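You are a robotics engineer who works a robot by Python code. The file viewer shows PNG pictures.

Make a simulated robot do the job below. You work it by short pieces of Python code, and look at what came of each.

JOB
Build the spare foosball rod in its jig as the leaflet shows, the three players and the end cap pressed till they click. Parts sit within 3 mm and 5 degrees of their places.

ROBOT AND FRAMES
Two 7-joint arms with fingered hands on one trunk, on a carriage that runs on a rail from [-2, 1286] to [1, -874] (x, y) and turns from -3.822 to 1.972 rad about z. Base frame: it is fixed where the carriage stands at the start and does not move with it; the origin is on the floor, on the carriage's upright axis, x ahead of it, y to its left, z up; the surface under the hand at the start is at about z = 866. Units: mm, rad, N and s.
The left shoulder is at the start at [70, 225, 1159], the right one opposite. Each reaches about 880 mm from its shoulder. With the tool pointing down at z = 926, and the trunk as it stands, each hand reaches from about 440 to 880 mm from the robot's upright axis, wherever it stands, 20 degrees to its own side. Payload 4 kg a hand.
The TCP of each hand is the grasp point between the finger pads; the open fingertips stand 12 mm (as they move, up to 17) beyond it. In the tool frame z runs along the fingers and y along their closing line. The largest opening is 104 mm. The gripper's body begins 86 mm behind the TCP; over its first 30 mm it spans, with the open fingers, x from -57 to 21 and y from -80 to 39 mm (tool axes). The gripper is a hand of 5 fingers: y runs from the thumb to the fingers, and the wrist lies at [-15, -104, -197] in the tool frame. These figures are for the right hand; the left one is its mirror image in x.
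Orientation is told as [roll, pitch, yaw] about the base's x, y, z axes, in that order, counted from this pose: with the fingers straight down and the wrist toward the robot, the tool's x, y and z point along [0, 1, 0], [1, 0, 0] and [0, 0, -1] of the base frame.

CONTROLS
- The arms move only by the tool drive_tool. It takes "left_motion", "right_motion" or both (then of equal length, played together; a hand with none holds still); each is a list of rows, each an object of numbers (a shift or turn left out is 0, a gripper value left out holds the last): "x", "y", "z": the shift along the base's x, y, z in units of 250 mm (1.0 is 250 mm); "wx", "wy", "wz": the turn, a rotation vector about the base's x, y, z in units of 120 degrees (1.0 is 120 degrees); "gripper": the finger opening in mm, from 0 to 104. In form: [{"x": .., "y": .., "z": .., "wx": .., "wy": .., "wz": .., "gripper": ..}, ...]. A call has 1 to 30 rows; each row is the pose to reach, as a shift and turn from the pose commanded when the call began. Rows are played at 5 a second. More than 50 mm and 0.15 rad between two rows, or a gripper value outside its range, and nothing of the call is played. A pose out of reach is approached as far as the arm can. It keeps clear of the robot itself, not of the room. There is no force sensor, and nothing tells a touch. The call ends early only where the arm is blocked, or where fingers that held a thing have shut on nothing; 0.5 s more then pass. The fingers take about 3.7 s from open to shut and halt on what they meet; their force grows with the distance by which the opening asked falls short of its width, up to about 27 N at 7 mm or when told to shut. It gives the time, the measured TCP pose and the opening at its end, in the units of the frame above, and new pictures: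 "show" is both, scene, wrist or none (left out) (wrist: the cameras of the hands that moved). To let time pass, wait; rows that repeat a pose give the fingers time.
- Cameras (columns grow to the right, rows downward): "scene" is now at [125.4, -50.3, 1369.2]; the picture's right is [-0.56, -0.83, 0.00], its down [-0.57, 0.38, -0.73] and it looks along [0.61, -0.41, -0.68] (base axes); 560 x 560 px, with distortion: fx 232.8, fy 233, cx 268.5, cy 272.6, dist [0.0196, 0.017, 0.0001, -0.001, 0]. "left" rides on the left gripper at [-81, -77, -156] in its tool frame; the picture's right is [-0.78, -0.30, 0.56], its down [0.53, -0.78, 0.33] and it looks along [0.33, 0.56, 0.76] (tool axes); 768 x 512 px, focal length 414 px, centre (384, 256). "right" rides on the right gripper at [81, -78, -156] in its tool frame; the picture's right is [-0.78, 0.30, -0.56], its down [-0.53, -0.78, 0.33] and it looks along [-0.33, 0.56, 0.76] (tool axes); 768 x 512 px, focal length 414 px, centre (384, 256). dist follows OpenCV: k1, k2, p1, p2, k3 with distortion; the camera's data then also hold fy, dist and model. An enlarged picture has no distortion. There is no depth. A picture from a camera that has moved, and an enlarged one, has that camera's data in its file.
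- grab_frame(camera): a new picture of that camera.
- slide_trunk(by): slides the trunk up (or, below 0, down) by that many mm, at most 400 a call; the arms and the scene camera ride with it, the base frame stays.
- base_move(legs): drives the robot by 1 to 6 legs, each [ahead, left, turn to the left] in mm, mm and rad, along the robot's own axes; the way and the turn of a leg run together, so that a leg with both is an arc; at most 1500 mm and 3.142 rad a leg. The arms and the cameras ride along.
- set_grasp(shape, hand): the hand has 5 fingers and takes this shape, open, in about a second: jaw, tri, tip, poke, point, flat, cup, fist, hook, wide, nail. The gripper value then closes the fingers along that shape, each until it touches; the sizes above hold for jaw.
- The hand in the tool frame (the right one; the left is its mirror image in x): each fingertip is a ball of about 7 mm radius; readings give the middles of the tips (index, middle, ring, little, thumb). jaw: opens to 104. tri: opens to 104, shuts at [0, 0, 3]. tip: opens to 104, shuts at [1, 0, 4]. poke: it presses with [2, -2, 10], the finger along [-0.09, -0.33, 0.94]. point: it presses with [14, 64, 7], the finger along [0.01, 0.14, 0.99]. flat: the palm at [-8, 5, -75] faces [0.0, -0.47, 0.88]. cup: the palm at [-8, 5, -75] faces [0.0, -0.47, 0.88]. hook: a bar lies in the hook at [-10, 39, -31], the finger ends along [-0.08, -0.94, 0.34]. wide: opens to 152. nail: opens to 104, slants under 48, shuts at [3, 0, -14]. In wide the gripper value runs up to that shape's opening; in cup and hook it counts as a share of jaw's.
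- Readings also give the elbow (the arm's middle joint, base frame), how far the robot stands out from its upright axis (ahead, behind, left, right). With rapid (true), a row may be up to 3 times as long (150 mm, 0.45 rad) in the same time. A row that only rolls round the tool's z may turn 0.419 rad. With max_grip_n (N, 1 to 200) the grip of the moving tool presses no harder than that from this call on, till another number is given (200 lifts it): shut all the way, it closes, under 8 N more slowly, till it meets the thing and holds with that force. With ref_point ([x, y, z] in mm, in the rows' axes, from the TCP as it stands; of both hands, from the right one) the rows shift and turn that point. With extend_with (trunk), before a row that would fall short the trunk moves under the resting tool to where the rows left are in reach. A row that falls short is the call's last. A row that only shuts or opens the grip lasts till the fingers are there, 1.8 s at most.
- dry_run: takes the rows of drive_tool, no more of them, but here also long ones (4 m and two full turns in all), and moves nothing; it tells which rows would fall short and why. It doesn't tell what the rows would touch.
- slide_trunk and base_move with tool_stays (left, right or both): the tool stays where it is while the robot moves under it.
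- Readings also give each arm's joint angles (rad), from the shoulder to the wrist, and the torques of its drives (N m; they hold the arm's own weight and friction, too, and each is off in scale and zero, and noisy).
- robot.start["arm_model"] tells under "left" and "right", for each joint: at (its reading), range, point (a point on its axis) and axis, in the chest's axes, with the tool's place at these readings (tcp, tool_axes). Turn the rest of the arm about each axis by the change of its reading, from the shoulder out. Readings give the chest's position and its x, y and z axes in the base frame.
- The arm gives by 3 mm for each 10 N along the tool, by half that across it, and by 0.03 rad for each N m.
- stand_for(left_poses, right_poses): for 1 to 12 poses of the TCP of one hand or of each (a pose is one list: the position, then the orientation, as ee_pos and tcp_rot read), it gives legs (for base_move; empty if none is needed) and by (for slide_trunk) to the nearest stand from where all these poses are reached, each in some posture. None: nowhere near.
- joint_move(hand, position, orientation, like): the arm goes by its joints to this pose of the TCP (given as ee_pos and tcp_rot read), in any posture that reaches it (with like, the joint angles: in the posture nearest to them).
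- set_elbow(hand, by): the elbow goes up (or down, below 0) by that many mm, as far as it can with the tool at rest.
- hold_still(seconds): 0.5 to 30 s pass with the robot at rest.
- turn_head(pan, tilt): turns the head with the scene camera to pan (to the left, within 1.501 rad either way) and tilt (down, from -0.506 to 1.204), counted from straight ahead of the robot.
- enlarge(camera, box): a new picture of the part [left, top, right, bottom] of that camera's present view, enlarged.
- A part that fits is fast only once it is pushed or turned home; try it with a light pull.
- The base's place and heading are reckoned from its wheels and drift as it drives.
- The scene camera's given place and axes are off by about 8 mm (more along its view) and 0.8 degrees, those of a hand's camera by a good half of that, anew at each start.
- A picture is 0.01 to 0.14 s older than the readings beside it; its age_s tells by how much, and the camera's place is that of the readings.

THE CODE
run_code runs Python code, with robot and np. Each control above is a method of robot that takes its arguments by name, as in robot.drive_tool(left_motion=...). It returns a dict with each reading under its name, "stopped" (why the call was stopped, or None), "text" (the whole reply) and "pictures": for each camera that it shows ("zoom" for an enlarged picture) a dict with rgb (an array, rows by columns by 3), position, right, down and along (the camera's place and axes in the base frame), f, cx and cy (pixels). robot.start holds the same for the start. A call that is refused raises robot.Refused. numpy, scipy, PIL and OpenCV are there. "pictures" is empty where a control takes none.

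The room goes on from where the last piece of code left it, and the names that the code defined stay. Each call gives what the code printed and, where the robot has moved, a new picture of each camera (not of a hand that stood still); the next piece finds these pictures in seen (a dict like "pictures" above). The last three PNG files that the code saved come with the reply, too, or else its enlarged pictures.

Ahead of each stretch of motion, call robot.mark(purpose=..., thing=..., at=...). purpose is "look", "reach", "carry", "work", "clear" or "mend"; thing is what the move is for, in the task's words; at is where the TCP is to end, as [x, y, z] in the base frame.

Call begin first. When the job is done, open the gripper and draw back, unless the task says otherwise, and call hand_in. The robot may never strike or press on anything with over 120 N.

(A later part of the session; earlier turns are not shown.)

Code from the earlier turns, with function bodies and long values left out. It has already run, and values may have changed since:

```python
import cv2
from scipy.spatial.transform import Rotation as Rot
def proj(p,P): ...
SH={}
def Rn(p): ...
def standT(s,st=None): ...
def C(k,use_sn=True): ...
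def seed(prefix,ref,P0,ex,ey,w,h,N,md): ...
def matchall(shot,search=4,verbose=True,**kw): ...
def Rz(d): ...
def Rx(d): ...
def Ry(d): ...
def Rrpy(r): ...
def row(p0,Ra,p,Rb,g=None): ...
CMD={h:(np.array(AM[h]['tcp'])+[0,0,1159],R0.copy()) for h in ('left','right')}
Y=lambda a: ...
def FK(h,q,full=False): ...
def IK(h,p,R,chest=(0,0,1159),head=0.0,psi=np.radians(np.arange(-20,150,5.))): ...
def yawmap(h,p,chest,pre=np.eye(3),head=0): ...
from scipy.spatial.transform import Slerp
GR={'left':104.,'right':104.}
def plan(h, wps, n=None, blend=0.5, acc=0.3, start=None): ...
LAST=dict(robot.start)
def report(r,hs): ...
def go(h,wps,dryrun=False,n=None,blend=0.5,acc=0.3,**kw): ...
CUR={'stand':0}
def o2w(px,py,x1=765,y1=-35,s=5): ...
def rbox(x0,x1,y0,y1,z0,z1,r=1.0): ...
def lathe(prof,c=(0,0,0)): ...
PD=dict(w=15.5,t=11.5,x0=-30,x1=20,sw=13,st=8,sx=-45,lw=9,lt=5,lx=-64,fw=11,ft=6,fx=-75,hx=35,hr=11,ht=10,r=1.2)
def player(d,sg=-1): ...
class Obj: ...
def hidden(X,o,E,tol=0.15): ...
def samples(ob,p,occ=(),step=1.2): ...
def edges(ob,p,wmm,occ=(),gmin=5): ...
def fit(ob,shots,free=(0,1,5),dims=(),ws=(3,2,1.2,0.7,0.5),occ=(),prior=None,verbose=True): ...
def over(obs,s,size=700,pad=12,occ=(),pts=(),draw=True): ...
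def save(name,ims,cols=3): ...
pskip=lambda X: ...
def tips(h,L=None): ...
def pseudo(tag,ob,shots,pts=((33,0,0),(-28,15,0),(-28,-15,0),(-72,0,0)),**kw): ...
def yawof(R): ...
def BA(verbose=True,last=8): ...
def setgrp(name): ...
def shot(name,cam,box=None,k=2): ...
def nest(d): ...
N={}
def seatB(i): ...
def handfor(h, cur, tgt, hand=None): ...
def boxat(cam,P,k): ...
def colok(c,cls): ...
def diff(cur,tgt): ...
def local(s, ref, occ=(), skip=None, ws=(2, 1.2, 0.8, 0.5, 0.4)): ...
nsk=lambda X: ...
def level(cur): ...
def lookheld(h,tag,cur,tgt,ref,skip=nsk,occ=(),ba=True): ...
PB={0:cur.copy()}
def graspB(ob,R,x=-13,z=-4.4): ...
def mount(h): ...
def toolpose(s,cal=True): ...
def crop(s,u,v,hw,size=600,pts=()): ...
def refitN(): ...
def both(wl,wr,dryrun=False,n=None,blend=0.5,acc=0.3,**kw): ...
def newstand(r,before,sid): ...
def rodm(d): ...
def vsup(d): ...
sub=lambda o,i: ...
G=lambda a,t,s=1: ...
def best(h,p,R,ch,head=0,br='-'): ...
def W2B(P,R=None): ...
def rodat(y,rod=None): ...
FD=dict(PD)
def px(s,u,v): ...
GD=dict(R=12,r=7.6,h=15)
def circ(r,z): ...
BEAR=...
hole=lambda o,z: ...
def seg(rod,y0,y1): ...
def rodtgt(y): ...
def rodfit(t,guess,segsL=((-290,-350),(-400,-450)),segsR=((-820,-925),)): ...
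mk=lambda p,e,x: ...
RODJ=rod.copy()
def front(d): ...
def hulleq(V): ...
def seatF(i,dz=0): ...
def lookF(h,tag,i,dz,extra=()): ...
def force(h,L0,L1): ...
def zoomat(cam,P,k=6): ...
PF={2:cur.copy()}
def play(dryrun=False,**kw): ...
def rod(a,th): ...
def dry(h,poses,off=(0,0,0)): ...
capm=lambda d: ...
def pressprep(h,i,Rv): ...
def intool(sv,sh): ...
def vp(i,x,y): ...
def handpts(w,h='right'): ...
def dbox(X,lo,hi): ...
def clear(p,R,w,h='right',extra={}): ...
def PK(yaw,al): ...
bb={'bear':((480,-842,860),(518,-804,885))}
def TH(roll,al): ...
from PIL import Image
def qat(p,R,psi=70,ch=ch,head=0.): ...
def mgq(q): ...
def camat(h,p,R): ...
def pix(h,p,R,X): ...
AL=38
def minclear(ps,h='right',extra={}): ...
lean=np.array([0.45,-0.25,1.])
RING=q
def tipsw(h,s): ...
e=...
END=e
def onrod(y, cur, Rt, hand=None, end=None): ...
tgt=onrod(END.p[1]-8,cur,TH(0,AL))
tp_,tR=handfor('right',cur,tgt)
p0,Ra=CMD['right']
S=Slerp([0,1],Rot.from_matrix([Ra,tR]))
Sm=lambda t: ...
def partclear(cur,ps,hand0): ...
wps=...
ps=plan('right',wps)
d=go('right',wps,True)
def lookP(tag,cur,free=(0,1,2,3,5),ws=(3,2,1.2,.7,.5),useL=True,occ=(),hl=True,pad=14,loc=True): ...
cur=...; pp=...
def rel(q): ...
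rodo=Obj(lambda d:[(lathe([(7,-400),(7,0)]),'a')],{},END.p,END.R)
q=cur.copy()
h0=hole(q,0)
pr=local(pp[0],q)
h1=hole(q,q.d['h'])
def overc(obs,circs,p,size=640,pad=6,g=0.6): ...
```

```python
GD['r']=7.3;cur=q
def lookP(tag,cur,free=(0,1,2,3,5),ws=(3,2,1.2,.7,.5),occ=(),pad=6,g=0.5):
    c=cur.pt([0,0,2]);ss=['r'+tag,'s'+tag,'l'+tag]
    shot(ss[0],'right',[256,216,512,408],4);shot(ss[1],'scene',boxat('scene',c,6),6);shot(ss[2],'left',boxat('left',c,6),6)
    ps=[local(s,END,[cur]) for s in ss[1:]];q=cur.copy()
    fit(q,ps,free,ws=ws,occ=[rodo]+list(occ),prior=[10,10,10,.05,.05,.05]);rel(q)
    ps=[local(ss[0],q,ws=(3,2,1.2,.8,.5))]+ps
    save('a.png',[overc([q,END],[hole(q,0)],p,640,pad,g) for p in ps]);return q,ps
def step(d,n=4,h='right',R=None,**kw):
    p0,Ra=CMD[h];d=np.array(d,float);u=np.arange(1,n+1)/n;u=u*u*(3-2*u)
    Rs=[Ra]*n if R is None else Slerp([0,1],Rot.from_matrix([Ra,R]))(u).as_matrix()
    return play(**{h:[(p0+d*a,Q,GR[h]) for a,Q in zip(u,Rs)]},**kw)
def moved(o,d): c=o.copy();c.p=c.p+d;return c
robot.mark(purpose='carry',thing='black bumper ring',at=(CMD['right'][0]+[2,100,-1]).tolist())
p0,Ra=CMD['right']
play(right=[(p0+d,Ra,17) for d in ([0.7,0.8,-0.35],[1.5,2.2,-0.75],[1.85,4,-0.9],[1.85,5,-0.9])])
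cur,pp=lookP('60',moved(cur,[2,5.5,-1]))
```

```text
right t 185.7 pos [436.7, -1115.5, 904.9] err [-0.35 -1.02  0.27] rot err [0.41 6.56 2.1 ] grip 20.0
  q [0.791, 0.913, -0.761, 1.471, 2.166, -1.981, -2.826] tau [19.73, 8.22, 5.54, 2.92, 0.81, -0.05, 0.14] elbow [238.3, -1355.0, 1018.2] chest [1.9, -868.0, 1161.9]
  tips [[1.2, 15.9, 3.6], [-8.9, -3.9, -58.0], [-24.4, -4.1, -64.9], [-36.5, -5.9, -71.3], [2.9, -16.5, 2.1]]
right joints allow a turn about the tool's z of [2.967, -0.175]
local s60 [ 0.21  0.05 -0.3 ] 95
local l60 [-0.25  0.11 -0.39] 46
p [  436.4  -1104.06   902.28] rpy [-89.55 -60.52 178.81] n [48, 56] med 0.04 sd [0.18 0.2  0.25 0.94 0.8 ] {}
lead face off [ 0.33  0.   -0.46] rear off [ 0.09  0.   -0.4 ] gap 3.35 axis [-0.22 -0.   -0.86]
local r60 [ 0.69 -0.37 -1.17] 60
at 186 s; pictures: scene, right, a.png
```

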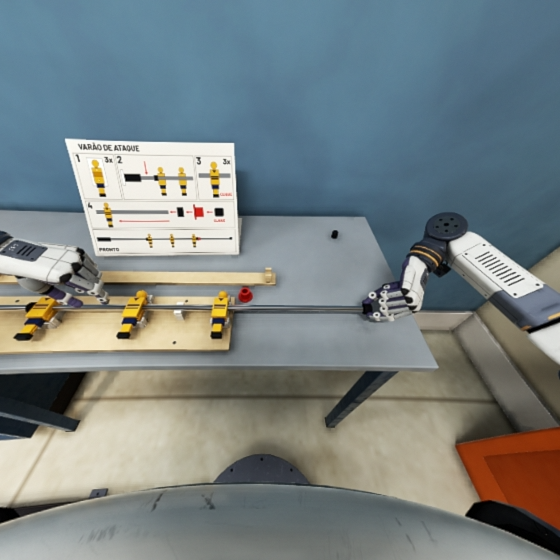

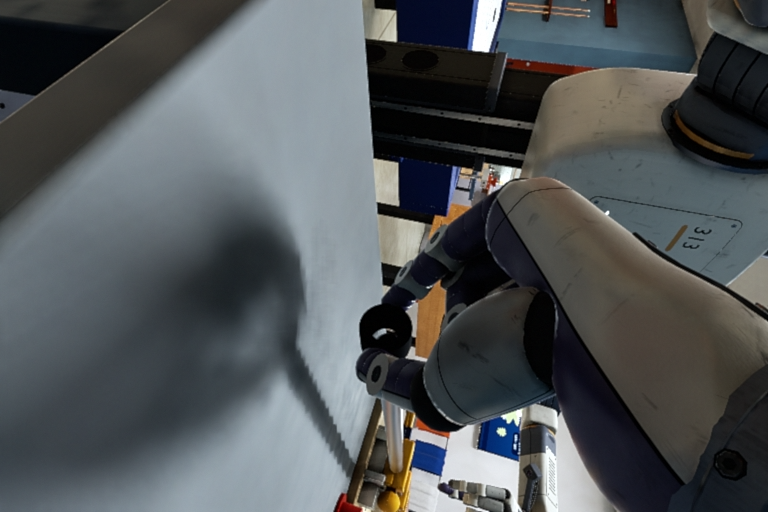

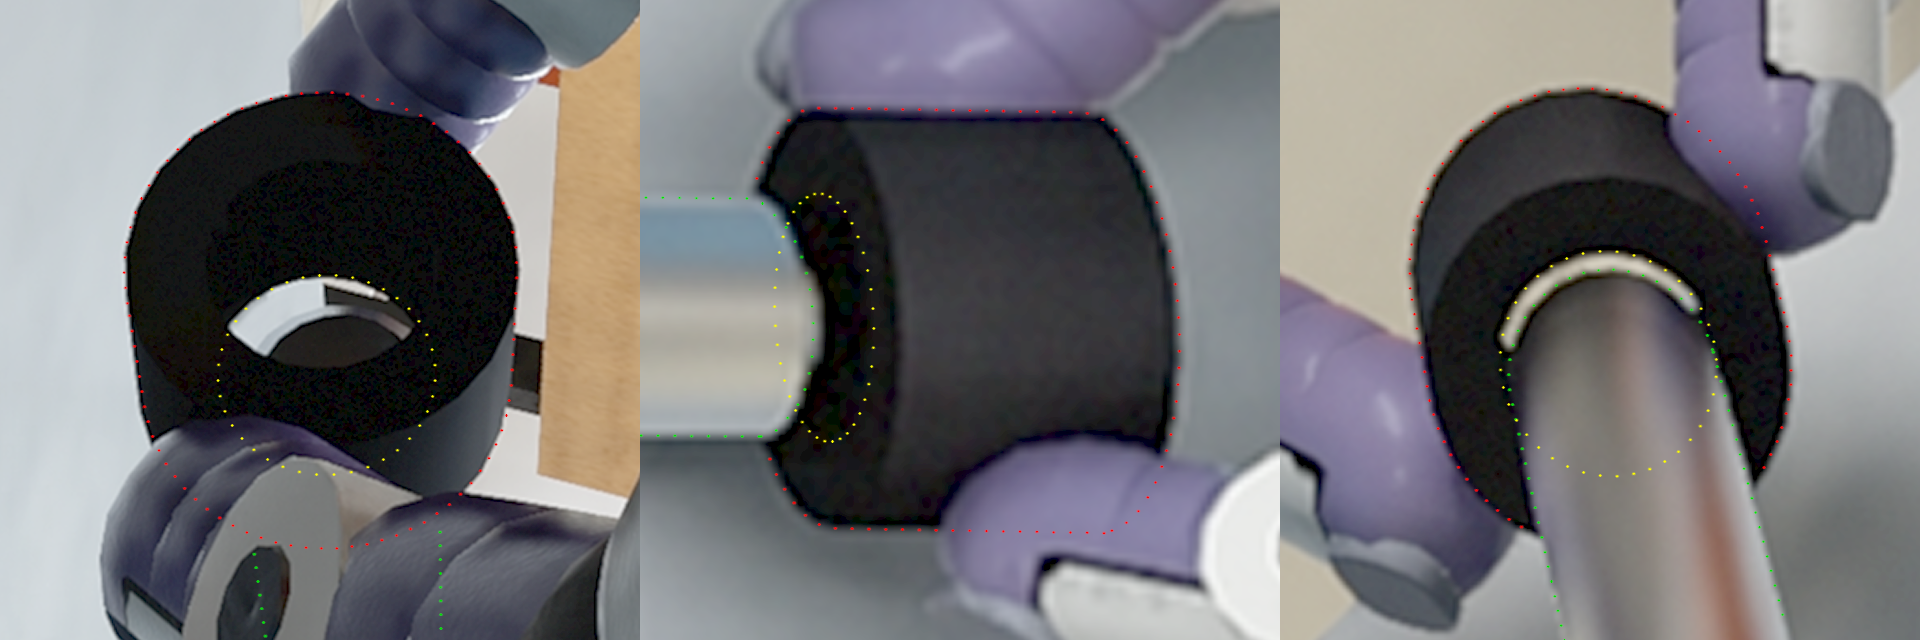

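```python
p0,Ra=CMD['right'];L0=dict(LAST)
play(right=[(p0+d,Ra,17) for d in ([-0.15,1,0.25],[-0.25,2.4,0.4],[-0.25,4,0.4],[-0.25,5.7,0.4],[-0.25,7,0.4])])
print(force('right',L0,LAST))
cur,pp=lookP('61',moved(cur,[-0.25,6.5,0.4]))
```

```text
right t 187.2 pos [437.5, -1107.0, 905.6] err [0.7  0.48 0.57] rot err [0.41 5.56 2.1 ] grip 19.8
  q [0.791, 0.904, -0.759, 1.485, 2.166, -1.969, -2.81] tau [18.49, 8.22, 5.59, 2.79, 0.86, -0.11, 0.13] elbow [240.0, -1350.5, 1017.3] chest [1.9, -868.0, 1161.9]
  tips [[1.2, 15.9, 3.6], [-8.9, -3.9, -58.0], [-24.4, -4.1, -64.9], [-36.5, -5.9, -71.3], [1.6, -17.6, 3.1]]
right joints allow a turn about the tool's z of [2.967, -0.175]
[ 0.47 -0.15  0.16]
local s61 [ 0.18  0.   -0.25] 75
local l61 [-0.31 -0.   -0.05] 27
p [  436.17 -1096.43   902.53] rpy [-89.48 -60.52 178.78] n [48, 55] med 0.06 sd [0.18 0.2  0.25 0.95 0.81] {}
lead face off [ 0.1   0.   -0.21] rear off [-0.12 -0.   -0.14] gap -4.29 axis [-0.26 -0.   -0.83]
local r61 [-0.01  0.07 -0.34] 59
at 187 s; pictures: scene, right, a.png
```

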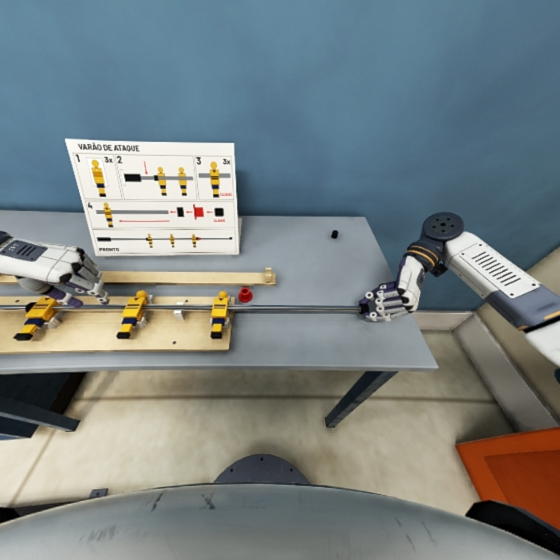

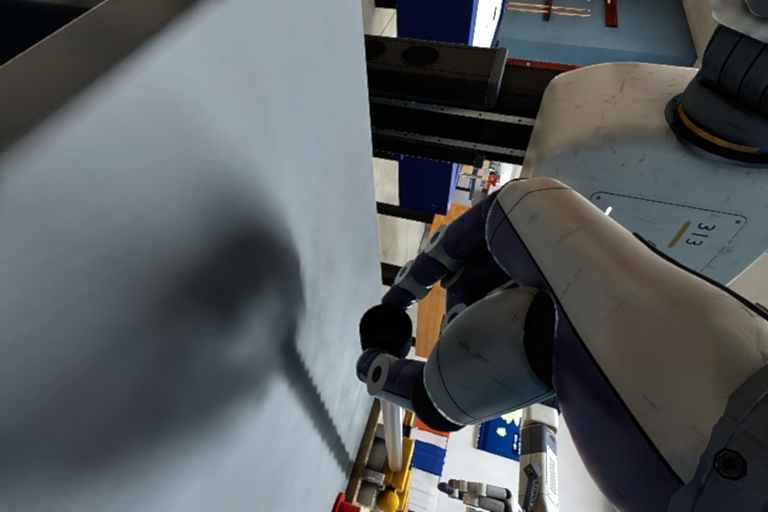

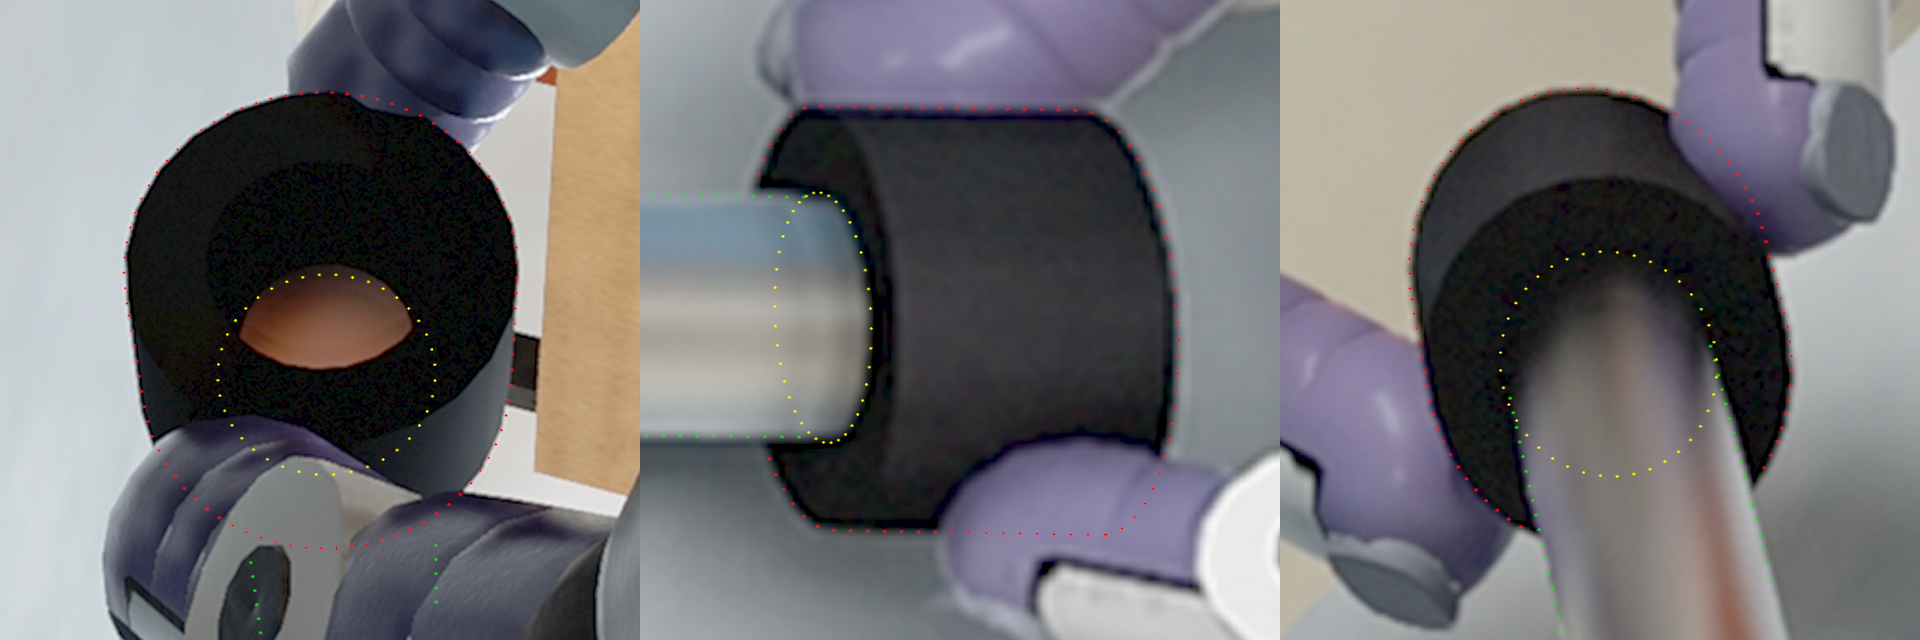

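```python
for v,c in N[2].world(): print(c,v.min(0).round(1),v.max(0).round(1))
print(PB[2],PF[2],PB[0],PD)
print(tipsw('right','r61')[[0,4]]-cur.p)
a=robot.enlarge(camera='scene',box=[178,228,218,250])['pictures']['zoom']['rgb']
b=robot.enlarge(camera='scene',box=[130,228,170,250])['pictures']['zoom']['rgb']
save('a.png',[cv2.resize(a,(640,640)),cv2.resize(b,(640,640)),crop('r56',1130,45,50,640)])
print([(s,proj(C(s),(665,-680,885)).round(),round(float((np.array((665,-680,885))-C(s)['position'])@C(s)['along']/C(s)['f']),2)) for s in SH if SH[s]['cam']!='scene' and (proj(C(s),(665,-680,885))>0).all() and (proj(C(s),(665,-680,885))<SH[s]['rgb'].shape[1::-1]).all()])
```

```text
w [ 403.7 -788.7  872.8] [ 481.7 -758.7  889.5]
w [ 400.4 -793.2  872.8] [ 404.8 -754.4  893.8]
w [ 404.8 -794.8  872.8] [ 415.5 -790.5  893.8]
w [ 450.  -794.7  872.8] [ 455.8 -790.4  893.8]
w [ 455.8 -794.6  872.8] [ 459.6 -783.9  893.8]
w [ 404.7 -757.1  872.8] [ 415.5 -752.8  893.8]
w [ 449.9 -757.   872.8] [ 455.7 -752.8  893.8]
w [ 455.7 -763.5  872.8] [ 459.5 -752.7  893.8]
p [ 435.96 -773.45  902.53] rpy [0.   0.   0.54] p [ 435.99 -773.69  903.2 ] rpy [ 0.    0.   -0.19] p [ 435.35 -392.66  902.53] rpy [0.   0.   0.16] {'w': 15.9346406554864, 't': 12.88240987442326, 'x0': -30, 'x1': 19.639255297924805, 'sw': 12.910486535864434, 'st': 6.7305545594097484, 'sx': -44.80634383117272, 'lw': 8.838529856489197, 'lt': 4.964543113509834, 'lx': -63.27407525247284, 'fw': 10.864420112518891, 'ft': 6.788000911643617, 'fx': -74.75882313643396, 'hx': 34.04515110990558, 'hr': 10.862278497406663, 'ht': 12.720501308551864, 'r': 1.6682663082556546}
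[[-16.83  -9.23  -0.23]
 [ 16.67  -9.84  -0.46]]
[('r0', array([1433.,  873.]), 0.56), ('r13', array([1225.,  118.]), 0.72), ('r16', array([1155.,  754.]), 0.46), ('l16', array([1110.,  434.]), 0.42), ('r17', array([1262.,  764.]), 0.42), ('r18', array([1276.,  767.]), 0.41), ('r26', array([1036.,  759.]), 0.5), ('r27', array([1052.,  754.]), 0.49), ('r28', array([1185.,  757.]), 0.44), ('r29', array([1199.,  763.]), 0.43), ('r30', array([1199.,  773.]), 0.45), ('r31', array([1246.,  760.]), 0.43), ('r32', array([1253.,  760.]), 0.42), ('r45', array([977.,  80.]), 0.67), ('l46', array([466., 381.]), 0.39), ('l47', array([16., 33.]), 0.36), ('l48', array([15., 32.]), 0.36), ('l49', array([296., 425.]), 0.55), ('l50', array([283., 414.]), 0.54), ('l51', array([335., 415.]), 0.55), ('l52', array([317., 404.]), 0.54), ('l53', array([310., 429.]), 0.55), ('l54', array([279., 420.]), 0.54), ('r55', array([977.,  80.]), 0.67), ('r56', array([1106.,  111.]), 0.43), ('l56', array([427., 744.]), 0.51), ('r57', array([1145.,   65.]), 0.4), ('r58', array([1145.,   65.]), 0.4)]
at 187 s; pictures: a.png
```

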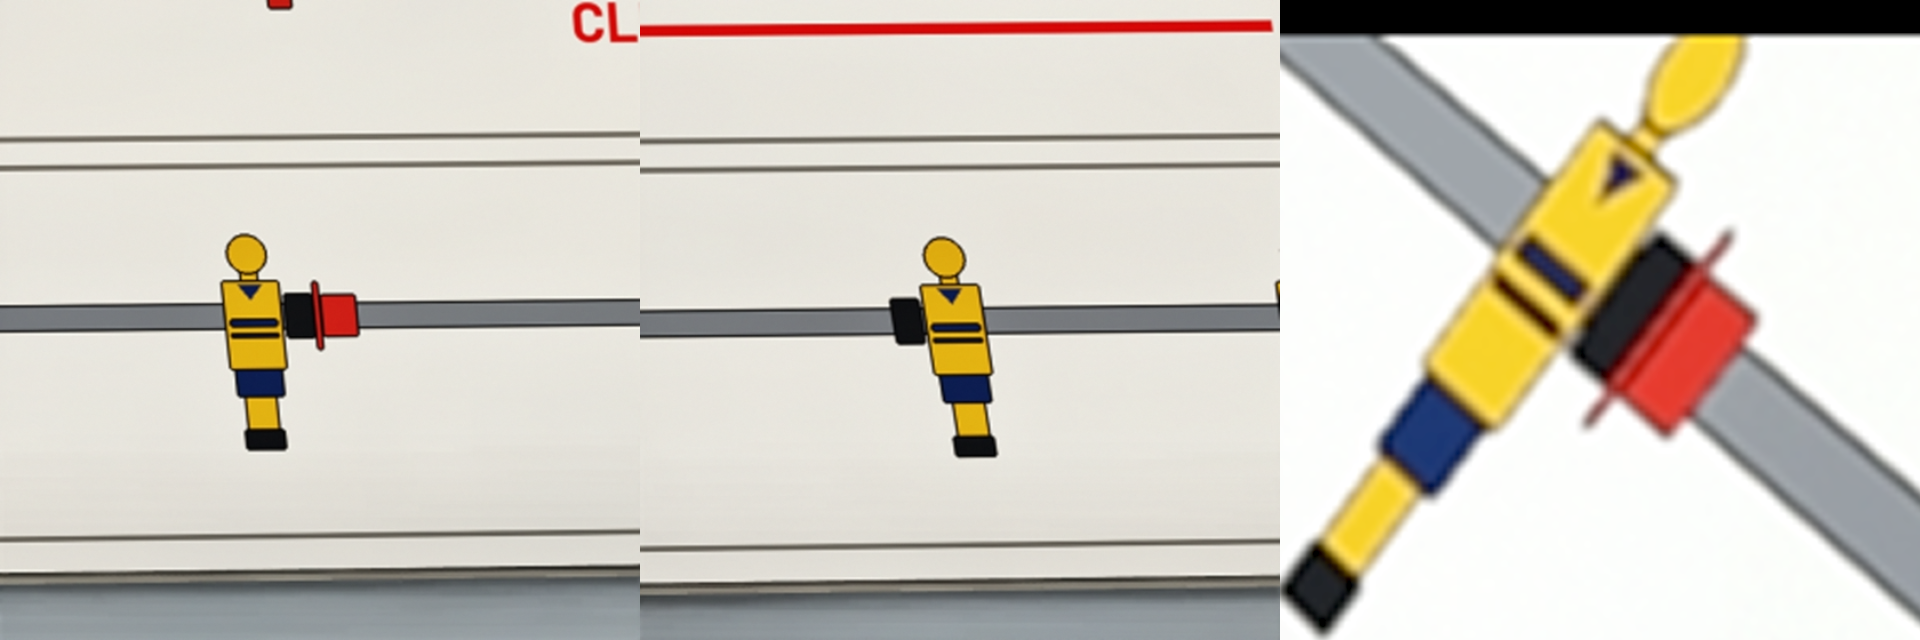

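```python
p0,Ra=CMD['right'];L0=dict(LAST)
dy=-789.5-cur.p[1]
robot.mark(purpose='carry',thing='black bumper ring',at=(p0+[0,dy,0]).tolist())
go('right',[(p0+[-0.1,16,0.1],Ra,None,4),(p0+[-0.1,45,0.1],Ra,None,12),(p0+[-0.2,dy-22,0],Ra,None,26),(p0+[-0.2,dy-2.5,0],Ra,None,10)],blend=0.6,acc=0.4)
print(force('right',L0,LAST))
def look3(tag,cur,others=(),free=(0,1,2),pad=22):
    ss=['r'+tag,'s'+tag,'l'+tag];c=cur.p
    shot(ss[0],'right',None,2);shot(ss[1],'scene',boxat('scene',c,6),6);shot(ss[2],'left',boxat('left',c,4),4)
    ref=Obj(front,FD,PB[2].p.copy(),PB[2].R.copy(),pskip)
    ps=[local(s,ref,[cur,rodo]+list(others)) for s in ss[1:]];q=cur.copy()
    fit(q,ps,free,occ=[rodo,ref,PB[2]]+list(others),prior=[.5,5,.5,.03,.03,.03]);print('gap to player face %.2f'%(ref.p[1]-PD['w']-q.p[1]))
    ims=[over([q,ref]+list(others),p,800,pad,occ=[rodo]) for p in ps];save('a.png',[(255*(i/255.)**0.7).astype(np.uint8) for i in ims]);return q
cur=look3('62',moved(cur,[0,dy-2.5,0]))
```

```text
21 rows
right t 191.7 pos [435.9, -803.8, 905.3] err [-0.7  -0.75  0.27] rot err [0.41 6.56 2.1 ] grip 19.3
  q [0.918, 0.328, -0.979, 1.511, 1.96, -1.573, -2.41] tau [23.93, -0.58, 5.48, 3.86, 0.93, 0.36, 0.13] elbow [338.3, -1187.3, 971.8] chest [1.9, -868.0, 1161.9]
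  tips [[1.0, 16.1, 4.0], [-8.9, -3.9, -58.0], [-24.4, -4.1, -64.9], [-36.5, -5.9, -71.3], [0.6, -17.9, 2.7]]
right joints allow a turn about the tool's z of [2.094, -1.047]
[ 0.71 -5.06 -0.24]
local s62 [ 0.7  -0.58 -0.24] 305
local l62 [-0.28 -0.05  0.64] 256
p [ 436.28 -789.87  902.54] rpy [-89.48 -60.52 178.78] n [11, 24] med 0.03 sd [0.19 0.39 0.22] {}
gap to player face 0.49
at 192 s; pictures: scene, right, a.png
```

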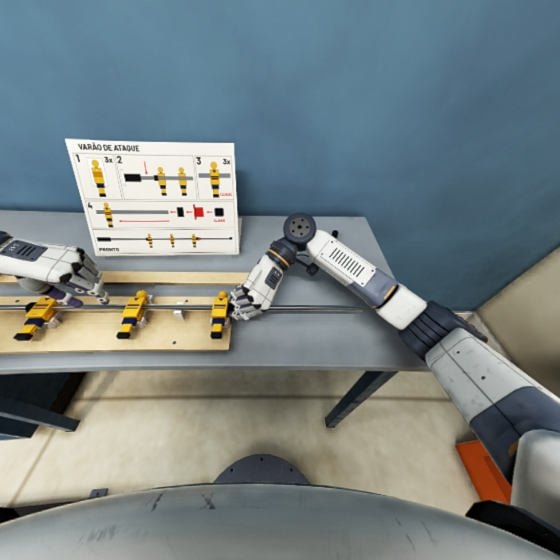

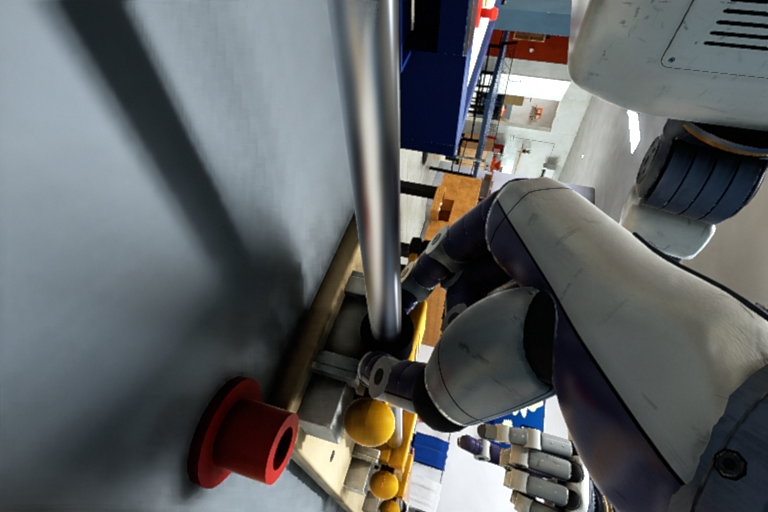

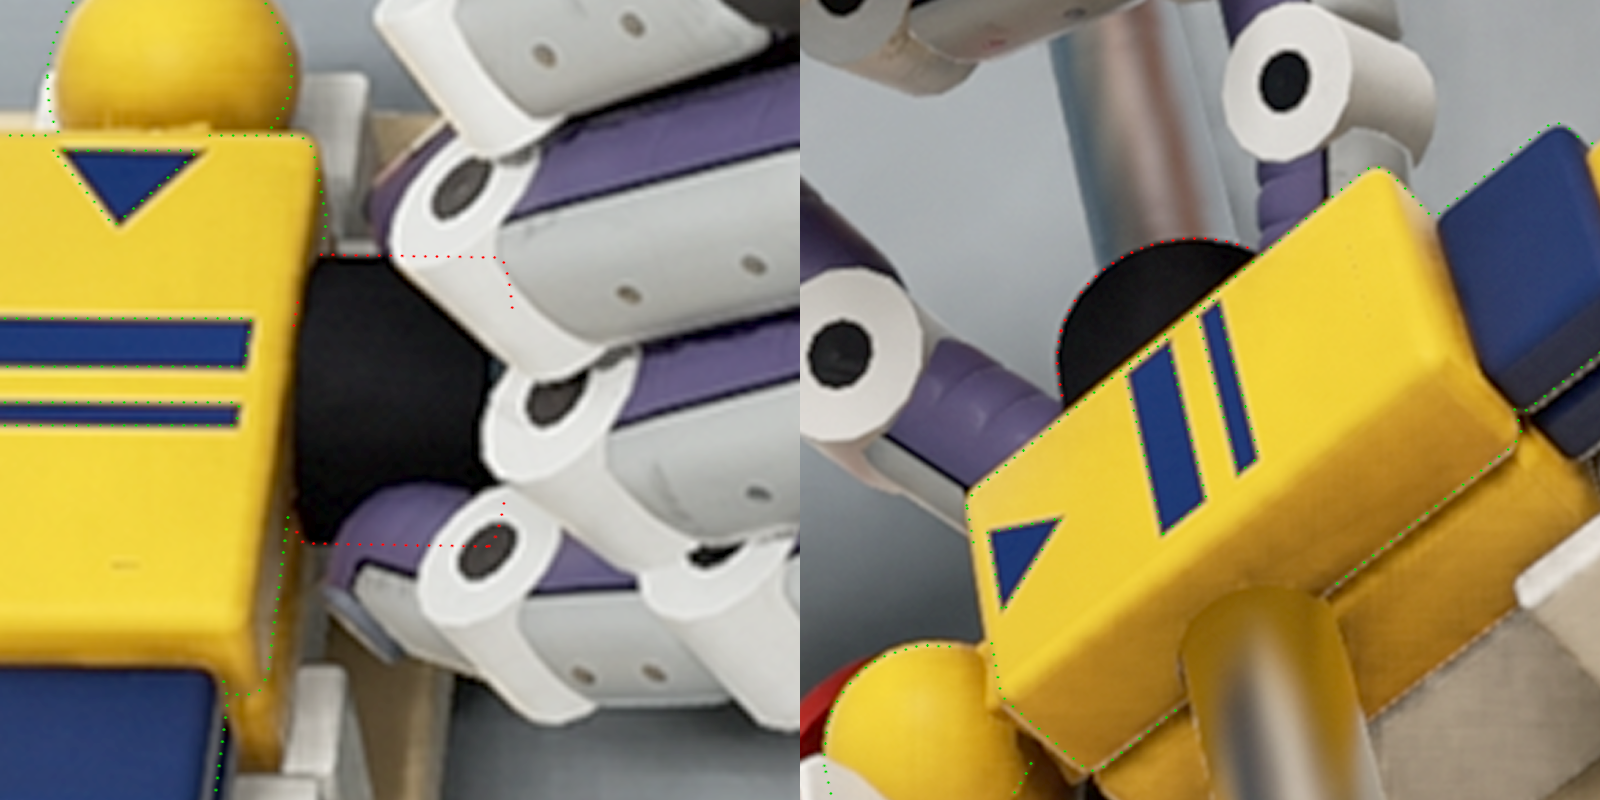

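```python
matchall('r62',5,thr=0.85)
print(toolpose('r62')[0],toolpose('r61')[0],toolpose('r59')[0])
shot('r62z','right',[256,216,512,408],4)
a=crop('r61',520,480,200,640);b=crop('r62z',520,480,200,640)
save('a.png',[a,b])
q=BEAR.copy();fit(q,['r57','r56','s55'],(0,1,2));BEAR=q
for al in (35,38):
  for yaw in (64,68,72):
    R=PK(yaw,al);p=BEAR.pt([0,0,15.5])-R@[0,0,3.4]
    print(al,yaw,clear(p,R,34),[minclear([(p+np.array([lx,ly,1])*d,R,34) for d in range(4,60,3)]) for lx,ly in ((0,0),)])
```

```text
[ 436.4  -803.28  905.9 ] [  435.26 -1107.73   905.36] [  434.35 -1122.14   906.15]
p [ 498.72 -824.29  860.54] rpy [0. 0. 0.] n [70, 73, 104] med 0.07 sd [0.07 0.07 0.12] {}
35 64 {'table': 7.3, 'rack': 12.1, 'post': 6.2, 'board': 9.8} [{'table': 11.3, 'rack': 16.1, 'post': 7.2, 'board': 11.0}]
35 68 {'table': 7.3, 'rack': 12.1, 'post': 10.0, 'board': 8.2, 'pl3': 23.5} [{'table': 11.3, 'rack': 16.1, 'post': 10.9, 'board': 9.5, 'pl3': 23.5}]
35 72 {'table': 7.3, 'rack': 12.1, 'post': 14.0, 'board': 6.6, 'pl3': 21.9} [{'table': 11.3, 'rack': 16.1, 'post': 14.8, 'board': 8.0, 'pl3': 21.9}]
38 64 {'table': 7.3, 'rack': 8.8, 'post': 4.8, 'board': 9.8} [{'table': 11.3, 'rack': 12.8, 'post': 5.8, 'board': 11.0}]
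38 68 {'table': 7.3, 'rack': 8.8, 'post': 8.7, 'board': 8.2, 'pl3': 23.5} [{'table': 11.3, 'rack': 12.8, 'post': 9.7, 'board': 9.4, 'pl3': 23.5}]
38 72 {'table': 7.3, 'rack': 8.8, 'post': 12.8, 'board': 6.5, 'pl3': 21.9} [{'table': 11.3, 'rack': 12.8, 'post': 13.7, 'board': 7.9, 'pl3': 21.9}]
at 192 s; pictures: a.png
```

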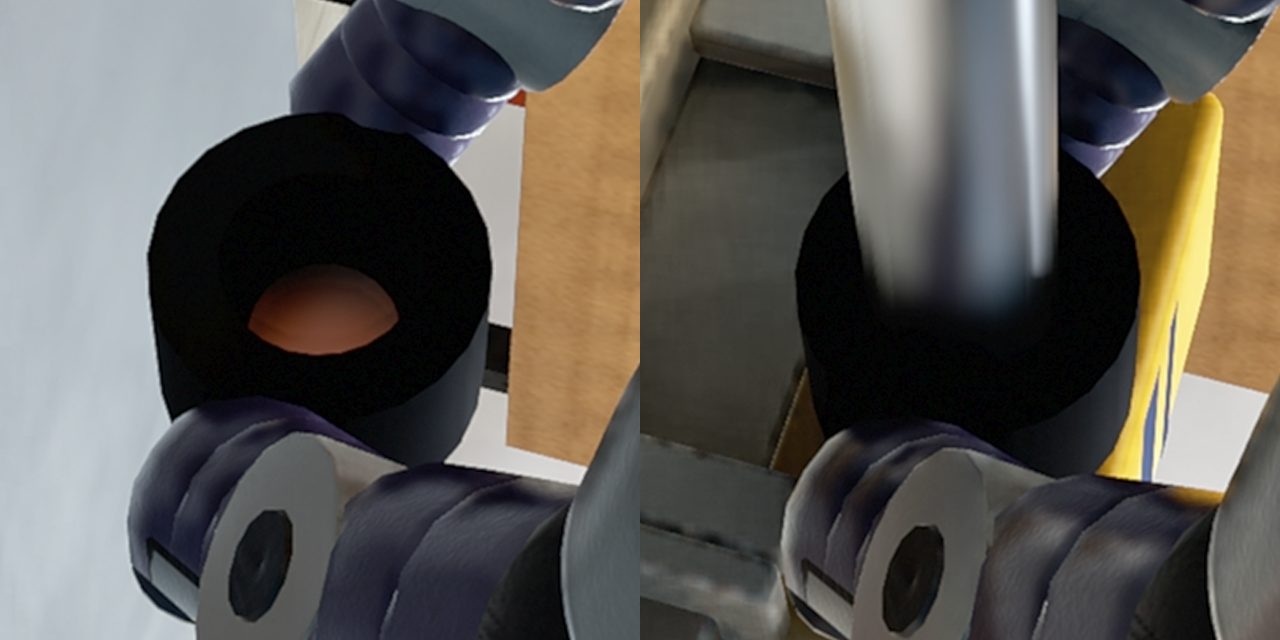

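```python
RINGJ=cur
AL=37
R=PK(68,AL);gp,gR=W2B(BEAR.pt([0,0,15.5])-R@[0.4,0,3.4],R);print(gp)
p0,Ra=CMD['right'];S=Slerp([0,1],Rot.from_matrix([Ra,gR]));Sm=lambda t:S(t).as_matrix()
rb=dict(ring=((423.5,-806,890),(448.5,-790,915)),bear=((487,-836,860),(511,-812,884.6)))
wps=[(p0+[0,-8,26],Sm(0.04),35,10),(np.array([462,-830,948.]),Sm(0.4),35),(gp+[0,-3,50],Sm(0.9),35),(gp+[0,0,22],gR,35,10)]
GRs=GR['right'];GR['right']=35
ps=plan('right',wps)
for p,R,g in ps: print(p.round(),clear(p,R,35,'right',rb),qat(p,R,65).round(2))
print(go('right',wps,True));GR['right']=GRs
```

```text
[ 501.14 -824.57  878.51]
[ 437. -803.  906.] {'rod': 9.7, 'board': 23.5, 'pl3': 3.3, 'ring': 4.4, 'bear': 24.2} [ 1.    0.38 -1.11  1.52  2.05 -1.48 -2.44]
[ 437. -805.  911.] {'rod': 10.3, 'pl3': 4.4, 'ring': 4.4} [ 1.01  0.38 -1.11  1.53  2.06 -1.48 -2.42]
[ 437. -807.  918.] {'rod': 12.9, 'pl3': 6.1, 'ring': 4.4} [ 1.02  0.39 -1.1   1.54  2.07 -1.48 -2.38]
[ 437. -810.  926.] {'rod': 17.4, 'pl3': 10.9, 'ring': 7.3} [ 1.03  0.4  -1.09  1.55  2.08 -1.47 -2.33]
[ 439. -813.  932.] {'rod': 21.8, 'pl3': 16.5, 'ring': 12.3} [ 1.03  0.4  -1.09  1.56  2.1  -1.46 -2.24]
[ 443. -816.  935.] {'rod': 23.6, 'pl3': 20.6, 'ring': 15.3} [ 1.04  0.41 -1.08  1.56  2.11 -1.44 -2.11]
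[ 447. -819.  938.] {'pl3': 24.5, 'ring': 19.3} [ 1.05  0.42 -1.08  1.55  2.11 -1.42 -1.98]
[ 451. -822.  941.] {'ring': 23.5} [ 1.05  0.42 -1.07  1.55  2.12 -1.39 -1.85]
[ 456. -825.  944.] {} [ 1.06  0.43 -1.07  1.55  2.11 -1.37 -1.71]
[ 460. -828.  946.] {} [ 1.07  0.44 -1.07  1.54  2.11 -1.35 -1.58]
[ 464. -830.  947.] {} [ 1.07  0.44 -1.07  1.53  2.09 -1.33 -1.45]
[ 469. -830.  945.] {} [ 1.07  0.43 -1.07  1.52  2.07 -1.31 -1.31]
[ 474. -829.  942.] {} [ 1.08  0.43 -1.07  1.5   2.05 -1.29 -1.18]
[ 478. -829.  940.] {} [ 1.08  0.42 -1.07  1.49  2.02 -1.28 -1.05]
[ 483. -829.  938.] {} [ 1.08  0.41 -1.07  1.47  2.   -1.27 -0.91]
[ 487. -828.  935.] {'pl3': 23.5} [ 1.09  0.41 -1.08  1.45  1.97 -1.26 -0.78]
[ 492. -828.  933.] {'pl3': 21.8} [ 1.09  0.4  -1.08  1.44  1.94 -1.26 -0.64]
[ 497. -828.  931.] {'pl3': 22.2} [ 1.09  0.39 -1.08  1.41  1.91 -1.26 -0.51]
[ 500. -827.  927.] {'pl3': 23.2} [ 1.1   0.38 -1.08  1.4   1.88 -1.27 -0.39]
[ 501. -827.  920.] {'pl3': 22.5, 'bear': 24.7} [ 1.09  0.37 -1.09  1.39  1.85 -1.26 -0.32]
[ 501. -826.  912.] {'pl3': 22.9, 'bear': 17.9} [ 1.08  0.37 -1.09  1.38  1.83 -1.26 -0.26]
[ 501. -825.  905.] {'post': 23.2, 'pl3': 23.3, 'bear': 12.8} [ 1.07  0.36 -1.09  1.37  1.82 -1.26 -0.22]
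[ 501. -825.  902.] {'post': 19.6, 'board': 23.2, 'pl3': 23.5, 'bear': 9.9} [ 1.07  0.36 -1.1   1.37  1.81 -1.26 -0.19]
[ 501. -825.  901.] {'post': 18.5, 'board': 22.1, 'pl3': 23.6, 'bear': 9.0} [ 1.07  0.36 -1.1   1.37  1.8  -1.26 -0.18]
24 rows
every row is in reach
right fingertips at the last pose, as now bent (base frame): [[505.0, -809.0, 898.0], [539.0, -843.0, 942.0], [555.0, -851.0, 938.0], [566.0, -858.0, 935.0], [493.0, -841.0, 898.0]]
at 192 s; pictures: scene
```

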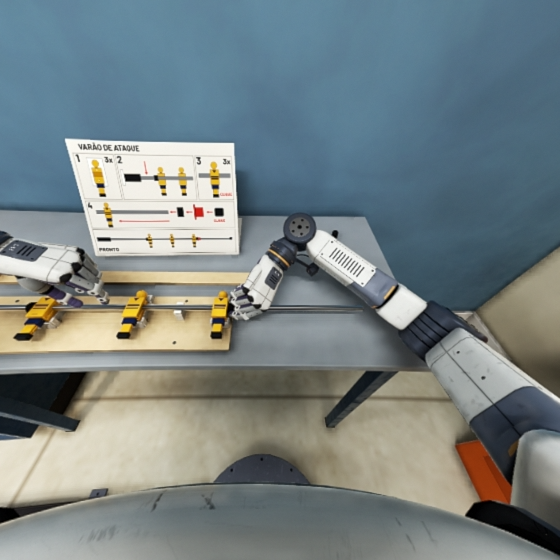

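```python
robot.mark(purpose='clear',thing='black bumper ring',at=(p0+[0,-8,26]).tolist())
play(right=[(p0,Ra,35)])
robot.mark(purpose='reach',thing='red bearing',at=gp.tolist())
go('right',wps)
RINGJ=look3('63',RINGJ)
Image.open('a.png').save('b.png')
shot('s63b','scene',boxat('scene',BEAR.pt([0,0,20]),6),6)
matchall('r63',4,thr=0.9);BA(False)
q=BEAR.copy();fit(q,['r63','s63b'],(0,1,2));diff(q,BEAR)
tt=tipsw('right','r63');o,T=toolpose('r63');print(tt[[0,4]],o,'part in tool',(q.pt([0,0,15.5+22])-o)@T)
save('a.png',[over([q],s,800,25,occ=[RODJ],pts=[(tt[0],7),(tt[4],8)]) for s in ('r63','s63b')])
```

```text
right t 193.1 pos [435.9, -804.1, 905.4] err [-0.7  -1.05  0.37] rot err [0.41 5.56 2.1 ] grip 35.5
  q [0.916, 0.328, -0.979, 1.511, 1.96, -1.573, -2.412] tau [23.11, -0.3, 5.39, 3.83, 0.94, 0.19, 0.12] elbow [338.3, -1187.3, 971.8] chest [1.9, -868.0, 1161.9]
  tips [[0.2, 24.6, 4.1], [-9.6, -4.6, -48.6], [-25.2, -6.6, -56.6], [-36.0, -8.3, -61.4], [0.1, -24.4, 3.5]]
right joints allow a turn about the tool's z of [2.094, -1.047]
24 rows
right t 198.2 pos [501.4, -824.7, 900.2] err [ 0.26 -0.13 -0.31] rot err [ 1.74 -3.7  -3.27] grip 35.5
  q [1.143, 0.398, -1.232, 1.367, 1.916, -1.169, -0.213] tau [26.89, -0.19, 6.43, 3.25, 0.69, 0.35, 0.1] elbow [364.8, -1209.4, 1035.1] chest [2.0, -868.1, 1161.9]
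  tips [[0.2, 24.6, 4.1], [-9.6, -4.6, -48.6], [-24.9, -6.3, -55.9], [-36.0, -8.3, -61.4], [0.1, -24.4, 3.5]]
right joints allow a turn about the tool's z of [2.793, -1.222]
local s63 [ 0.57 -0.62 -0.1 ] 311
local l63 [-0.29  0.06  0.57] 261
p [ 436.18 -789.97  901.68] rpy [-89.48 -60.52 178.78] n [32, 22] med 0.07 sd [0.14 0.24 0.17] {}
gap to player face 0.58
r63 lf 4 [0.81 1.45 0.99] [0.3  0.12 0.  ]
r63 scr 2 [3.06 0.85 0.98] [0.17 0.14 0.  ]
p [ 498.88 -824.07  860.45] rpy [0. 0. 0.] n [59, 104] med 0.04 sd [0.09 0.07 0.15] {}
part - target [ 0.16  0.23 -0.08] rot [0. 0. 0.]
[[ 507.44 -801.51  896.97]
 [ 489.4  -847.07  897.18]] [ 500.6  -825.29  900.02] part in tool [0.4  0.48 2.89]
at 198 s; pictures: scene, right, b.png, a.png
```

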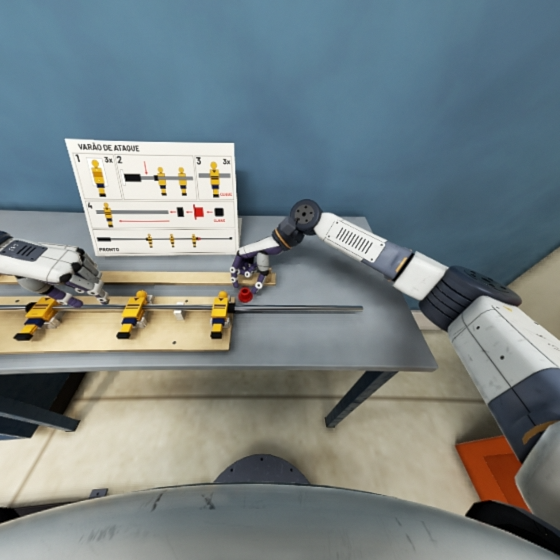

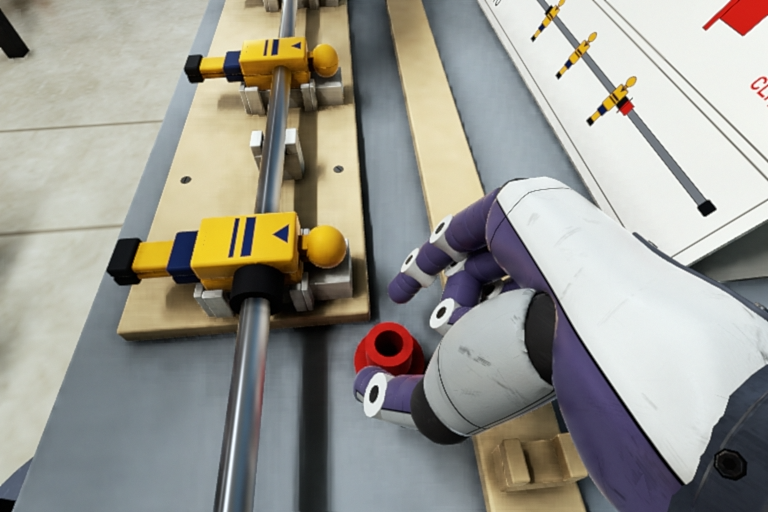

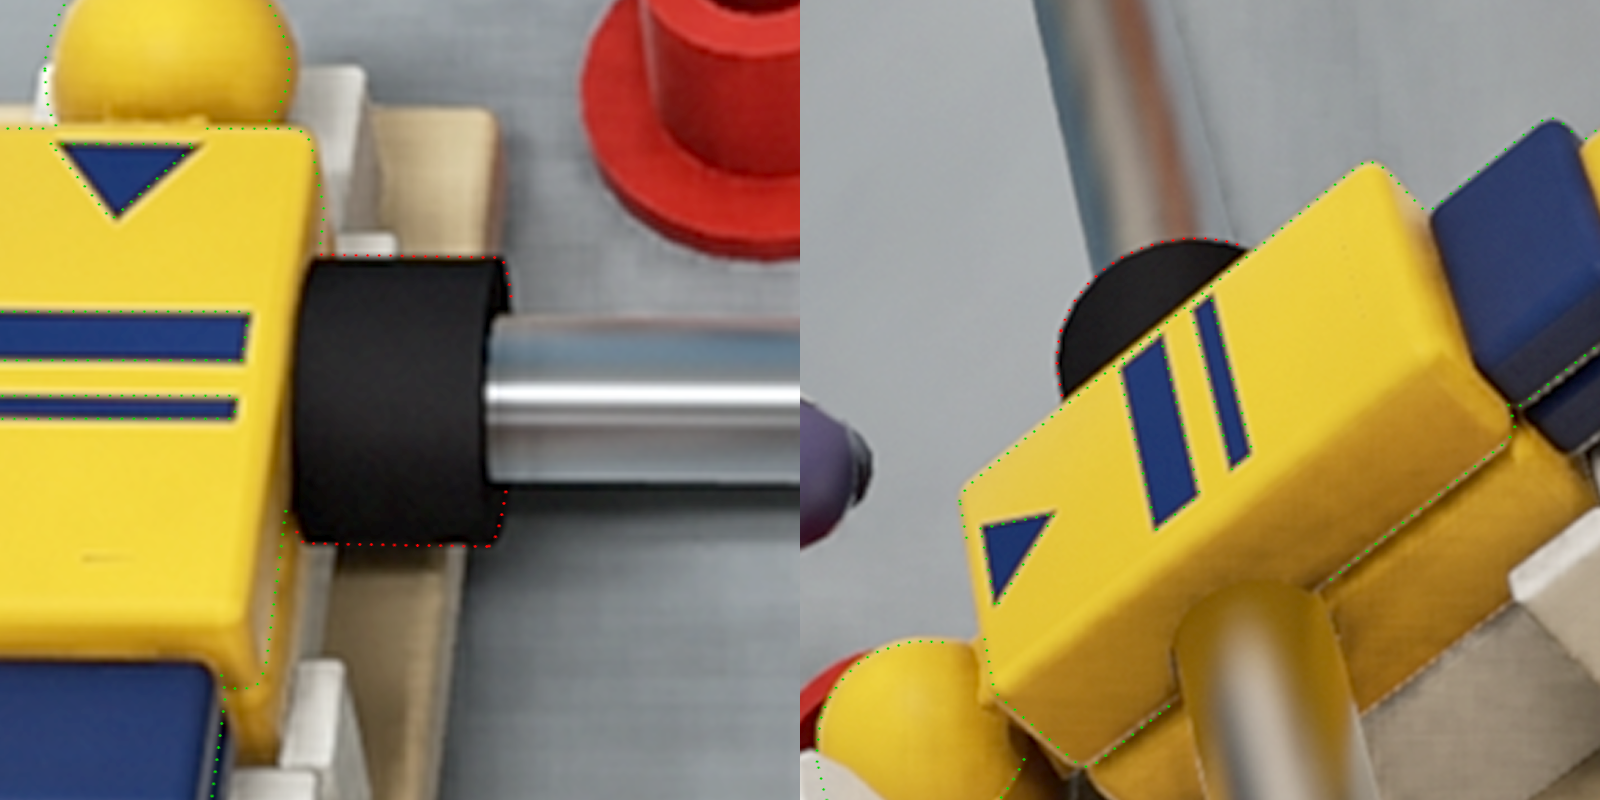

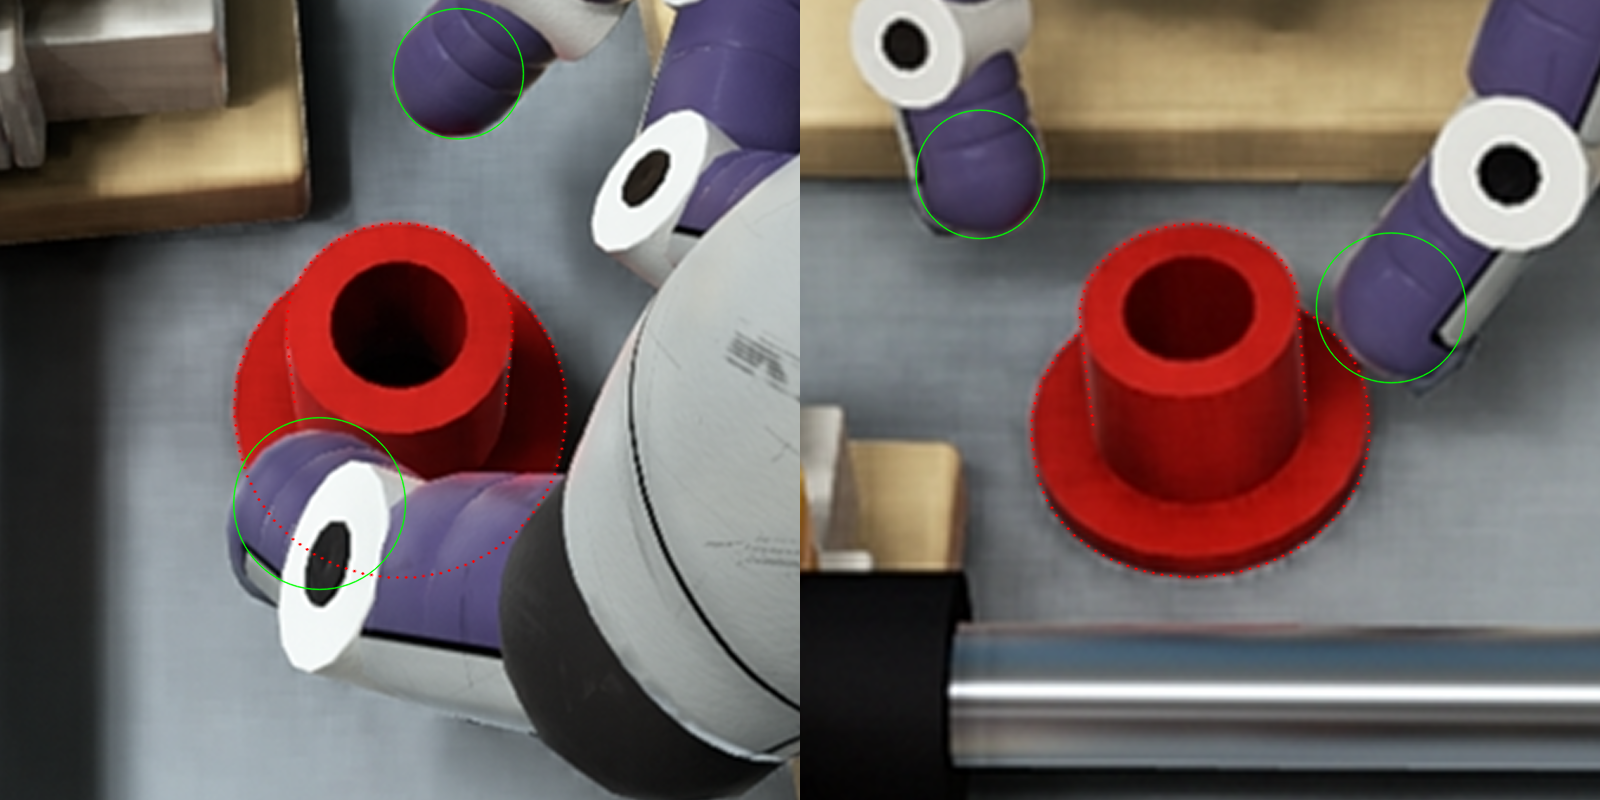

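```python
BEAR=q
go('right',[(gp+[0.2,0.1,-0.9],gR,None,6)],acc=0.5)
play(right=[(*CMD['right'],16)],max_grip_n=11)
shot('r64','right',None,2);shot('s64','scene',boxat('scene',BEAR.pt([0,0,20]),6),6)
matchall('r64',4,thr=0.9);BA(False)
cur=BEAR.copy();fit(cur,['r64','s64'],(0,1,2,3,4),prior=[5,5,5,.03,.03,.03]);diff(cur,BEAR)
tt=tipsw('right','r64');o,T=toolpose('r64');print(tt[[0,4]],o,'part in tool',(cur.pt([0,0,15])-o)@T)
save('a.png',[over([cur],s,800,25,occ=[RODJ],pts=[(tt[0],7),(tt[4],8)]) for s in ('r64','s64')])
shot('s64e','scene',boxat('scene',END.p,6),6);shot('l64e','left',boxat('left',END.p,6),6)
e=END.copy();fit(e,['s64e','l64e'],(0,1,2),ws=(2,1.2,.7,.5))
```

```text
6 rows
right t 199.6 pos [501.5, -824.4, 878.0] err [0.16 0.07 0.39] rot err [ 2.67 -4.07  0.73] grip 35.5
  q [1.121, 0.391, -1.257, 1.337, 1.918, -1.147, -0.258] tau [25.9, -0.29, 6.34, 2.92, 0.69, 0.39, 0.02] elbow [364.2, -1207.6, 1026.7] chest [1.9, -868.1, 1162.1]
  tips [[0.2, 24.6, 4.1], [-9.6, -4.6, -48.6], [-24.9, -6.3, -55.9], [-36.0, -8.3, -61.4], [0.1, -24.4, 3.5]]
right joints allow a turn about the tool's z of [2.793, -1.222]
right t 201.2 pos [501.6, -824.4, 878.2] err [0.26 0.07 0.59] rot err [ 2.67 -4.07  0.73] grip 20.2
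  q [1.121, 0.391, -1.257, 1.337, 1.918, -1.145, -0.258] tau [25.94, 0.38, 6.24, 2.9, 0.71, 0.33, 0.07] elbow [364.2, -1207.6, 1026.7] chest [1.9, -868.0, 1162.1]
  tips [[-0.2, 14.9, 3.6], [-8.0, -5.2, -52.7], [-24.7, -7.0, -61.7], [-36.7, -6.7, -67.3], [1.0, -17.3, 3.0]]
right joints allow a turn about the tool's z of [2.793, -1.222]
r64 lf 2 [ 1.23 -0.94  0.99] [0.07 0.03 0.  ]
r64 scr 2 [ 0.58 -0.64  0.98] [0.16 0.26 0.01]
p [ 499.13 -825.25  860.33] rpy [-0.41  0.51 -0.  ] n [56, 84] med 0.11 sd [0.14 0.15 0.18 0.58 0.58] {}
part - target [ 0.25 -1.18 -0.13] rot [-0.41  0.51  0.  ]
[[ 505.29 -810.54  875.58]
 [ 492.7  -840.19  876.66]] [ 501.57 -825.12  878.52] part in tool [-0.21 -0.9   3.83]
p [  436.44 -1100.34   902.81] rpy [90.    0.    0.06] n [95, 49] med 0.06 sd [0.14 0.22 0.21] {}
at 201 s; pictures: scene, right, a.png
```

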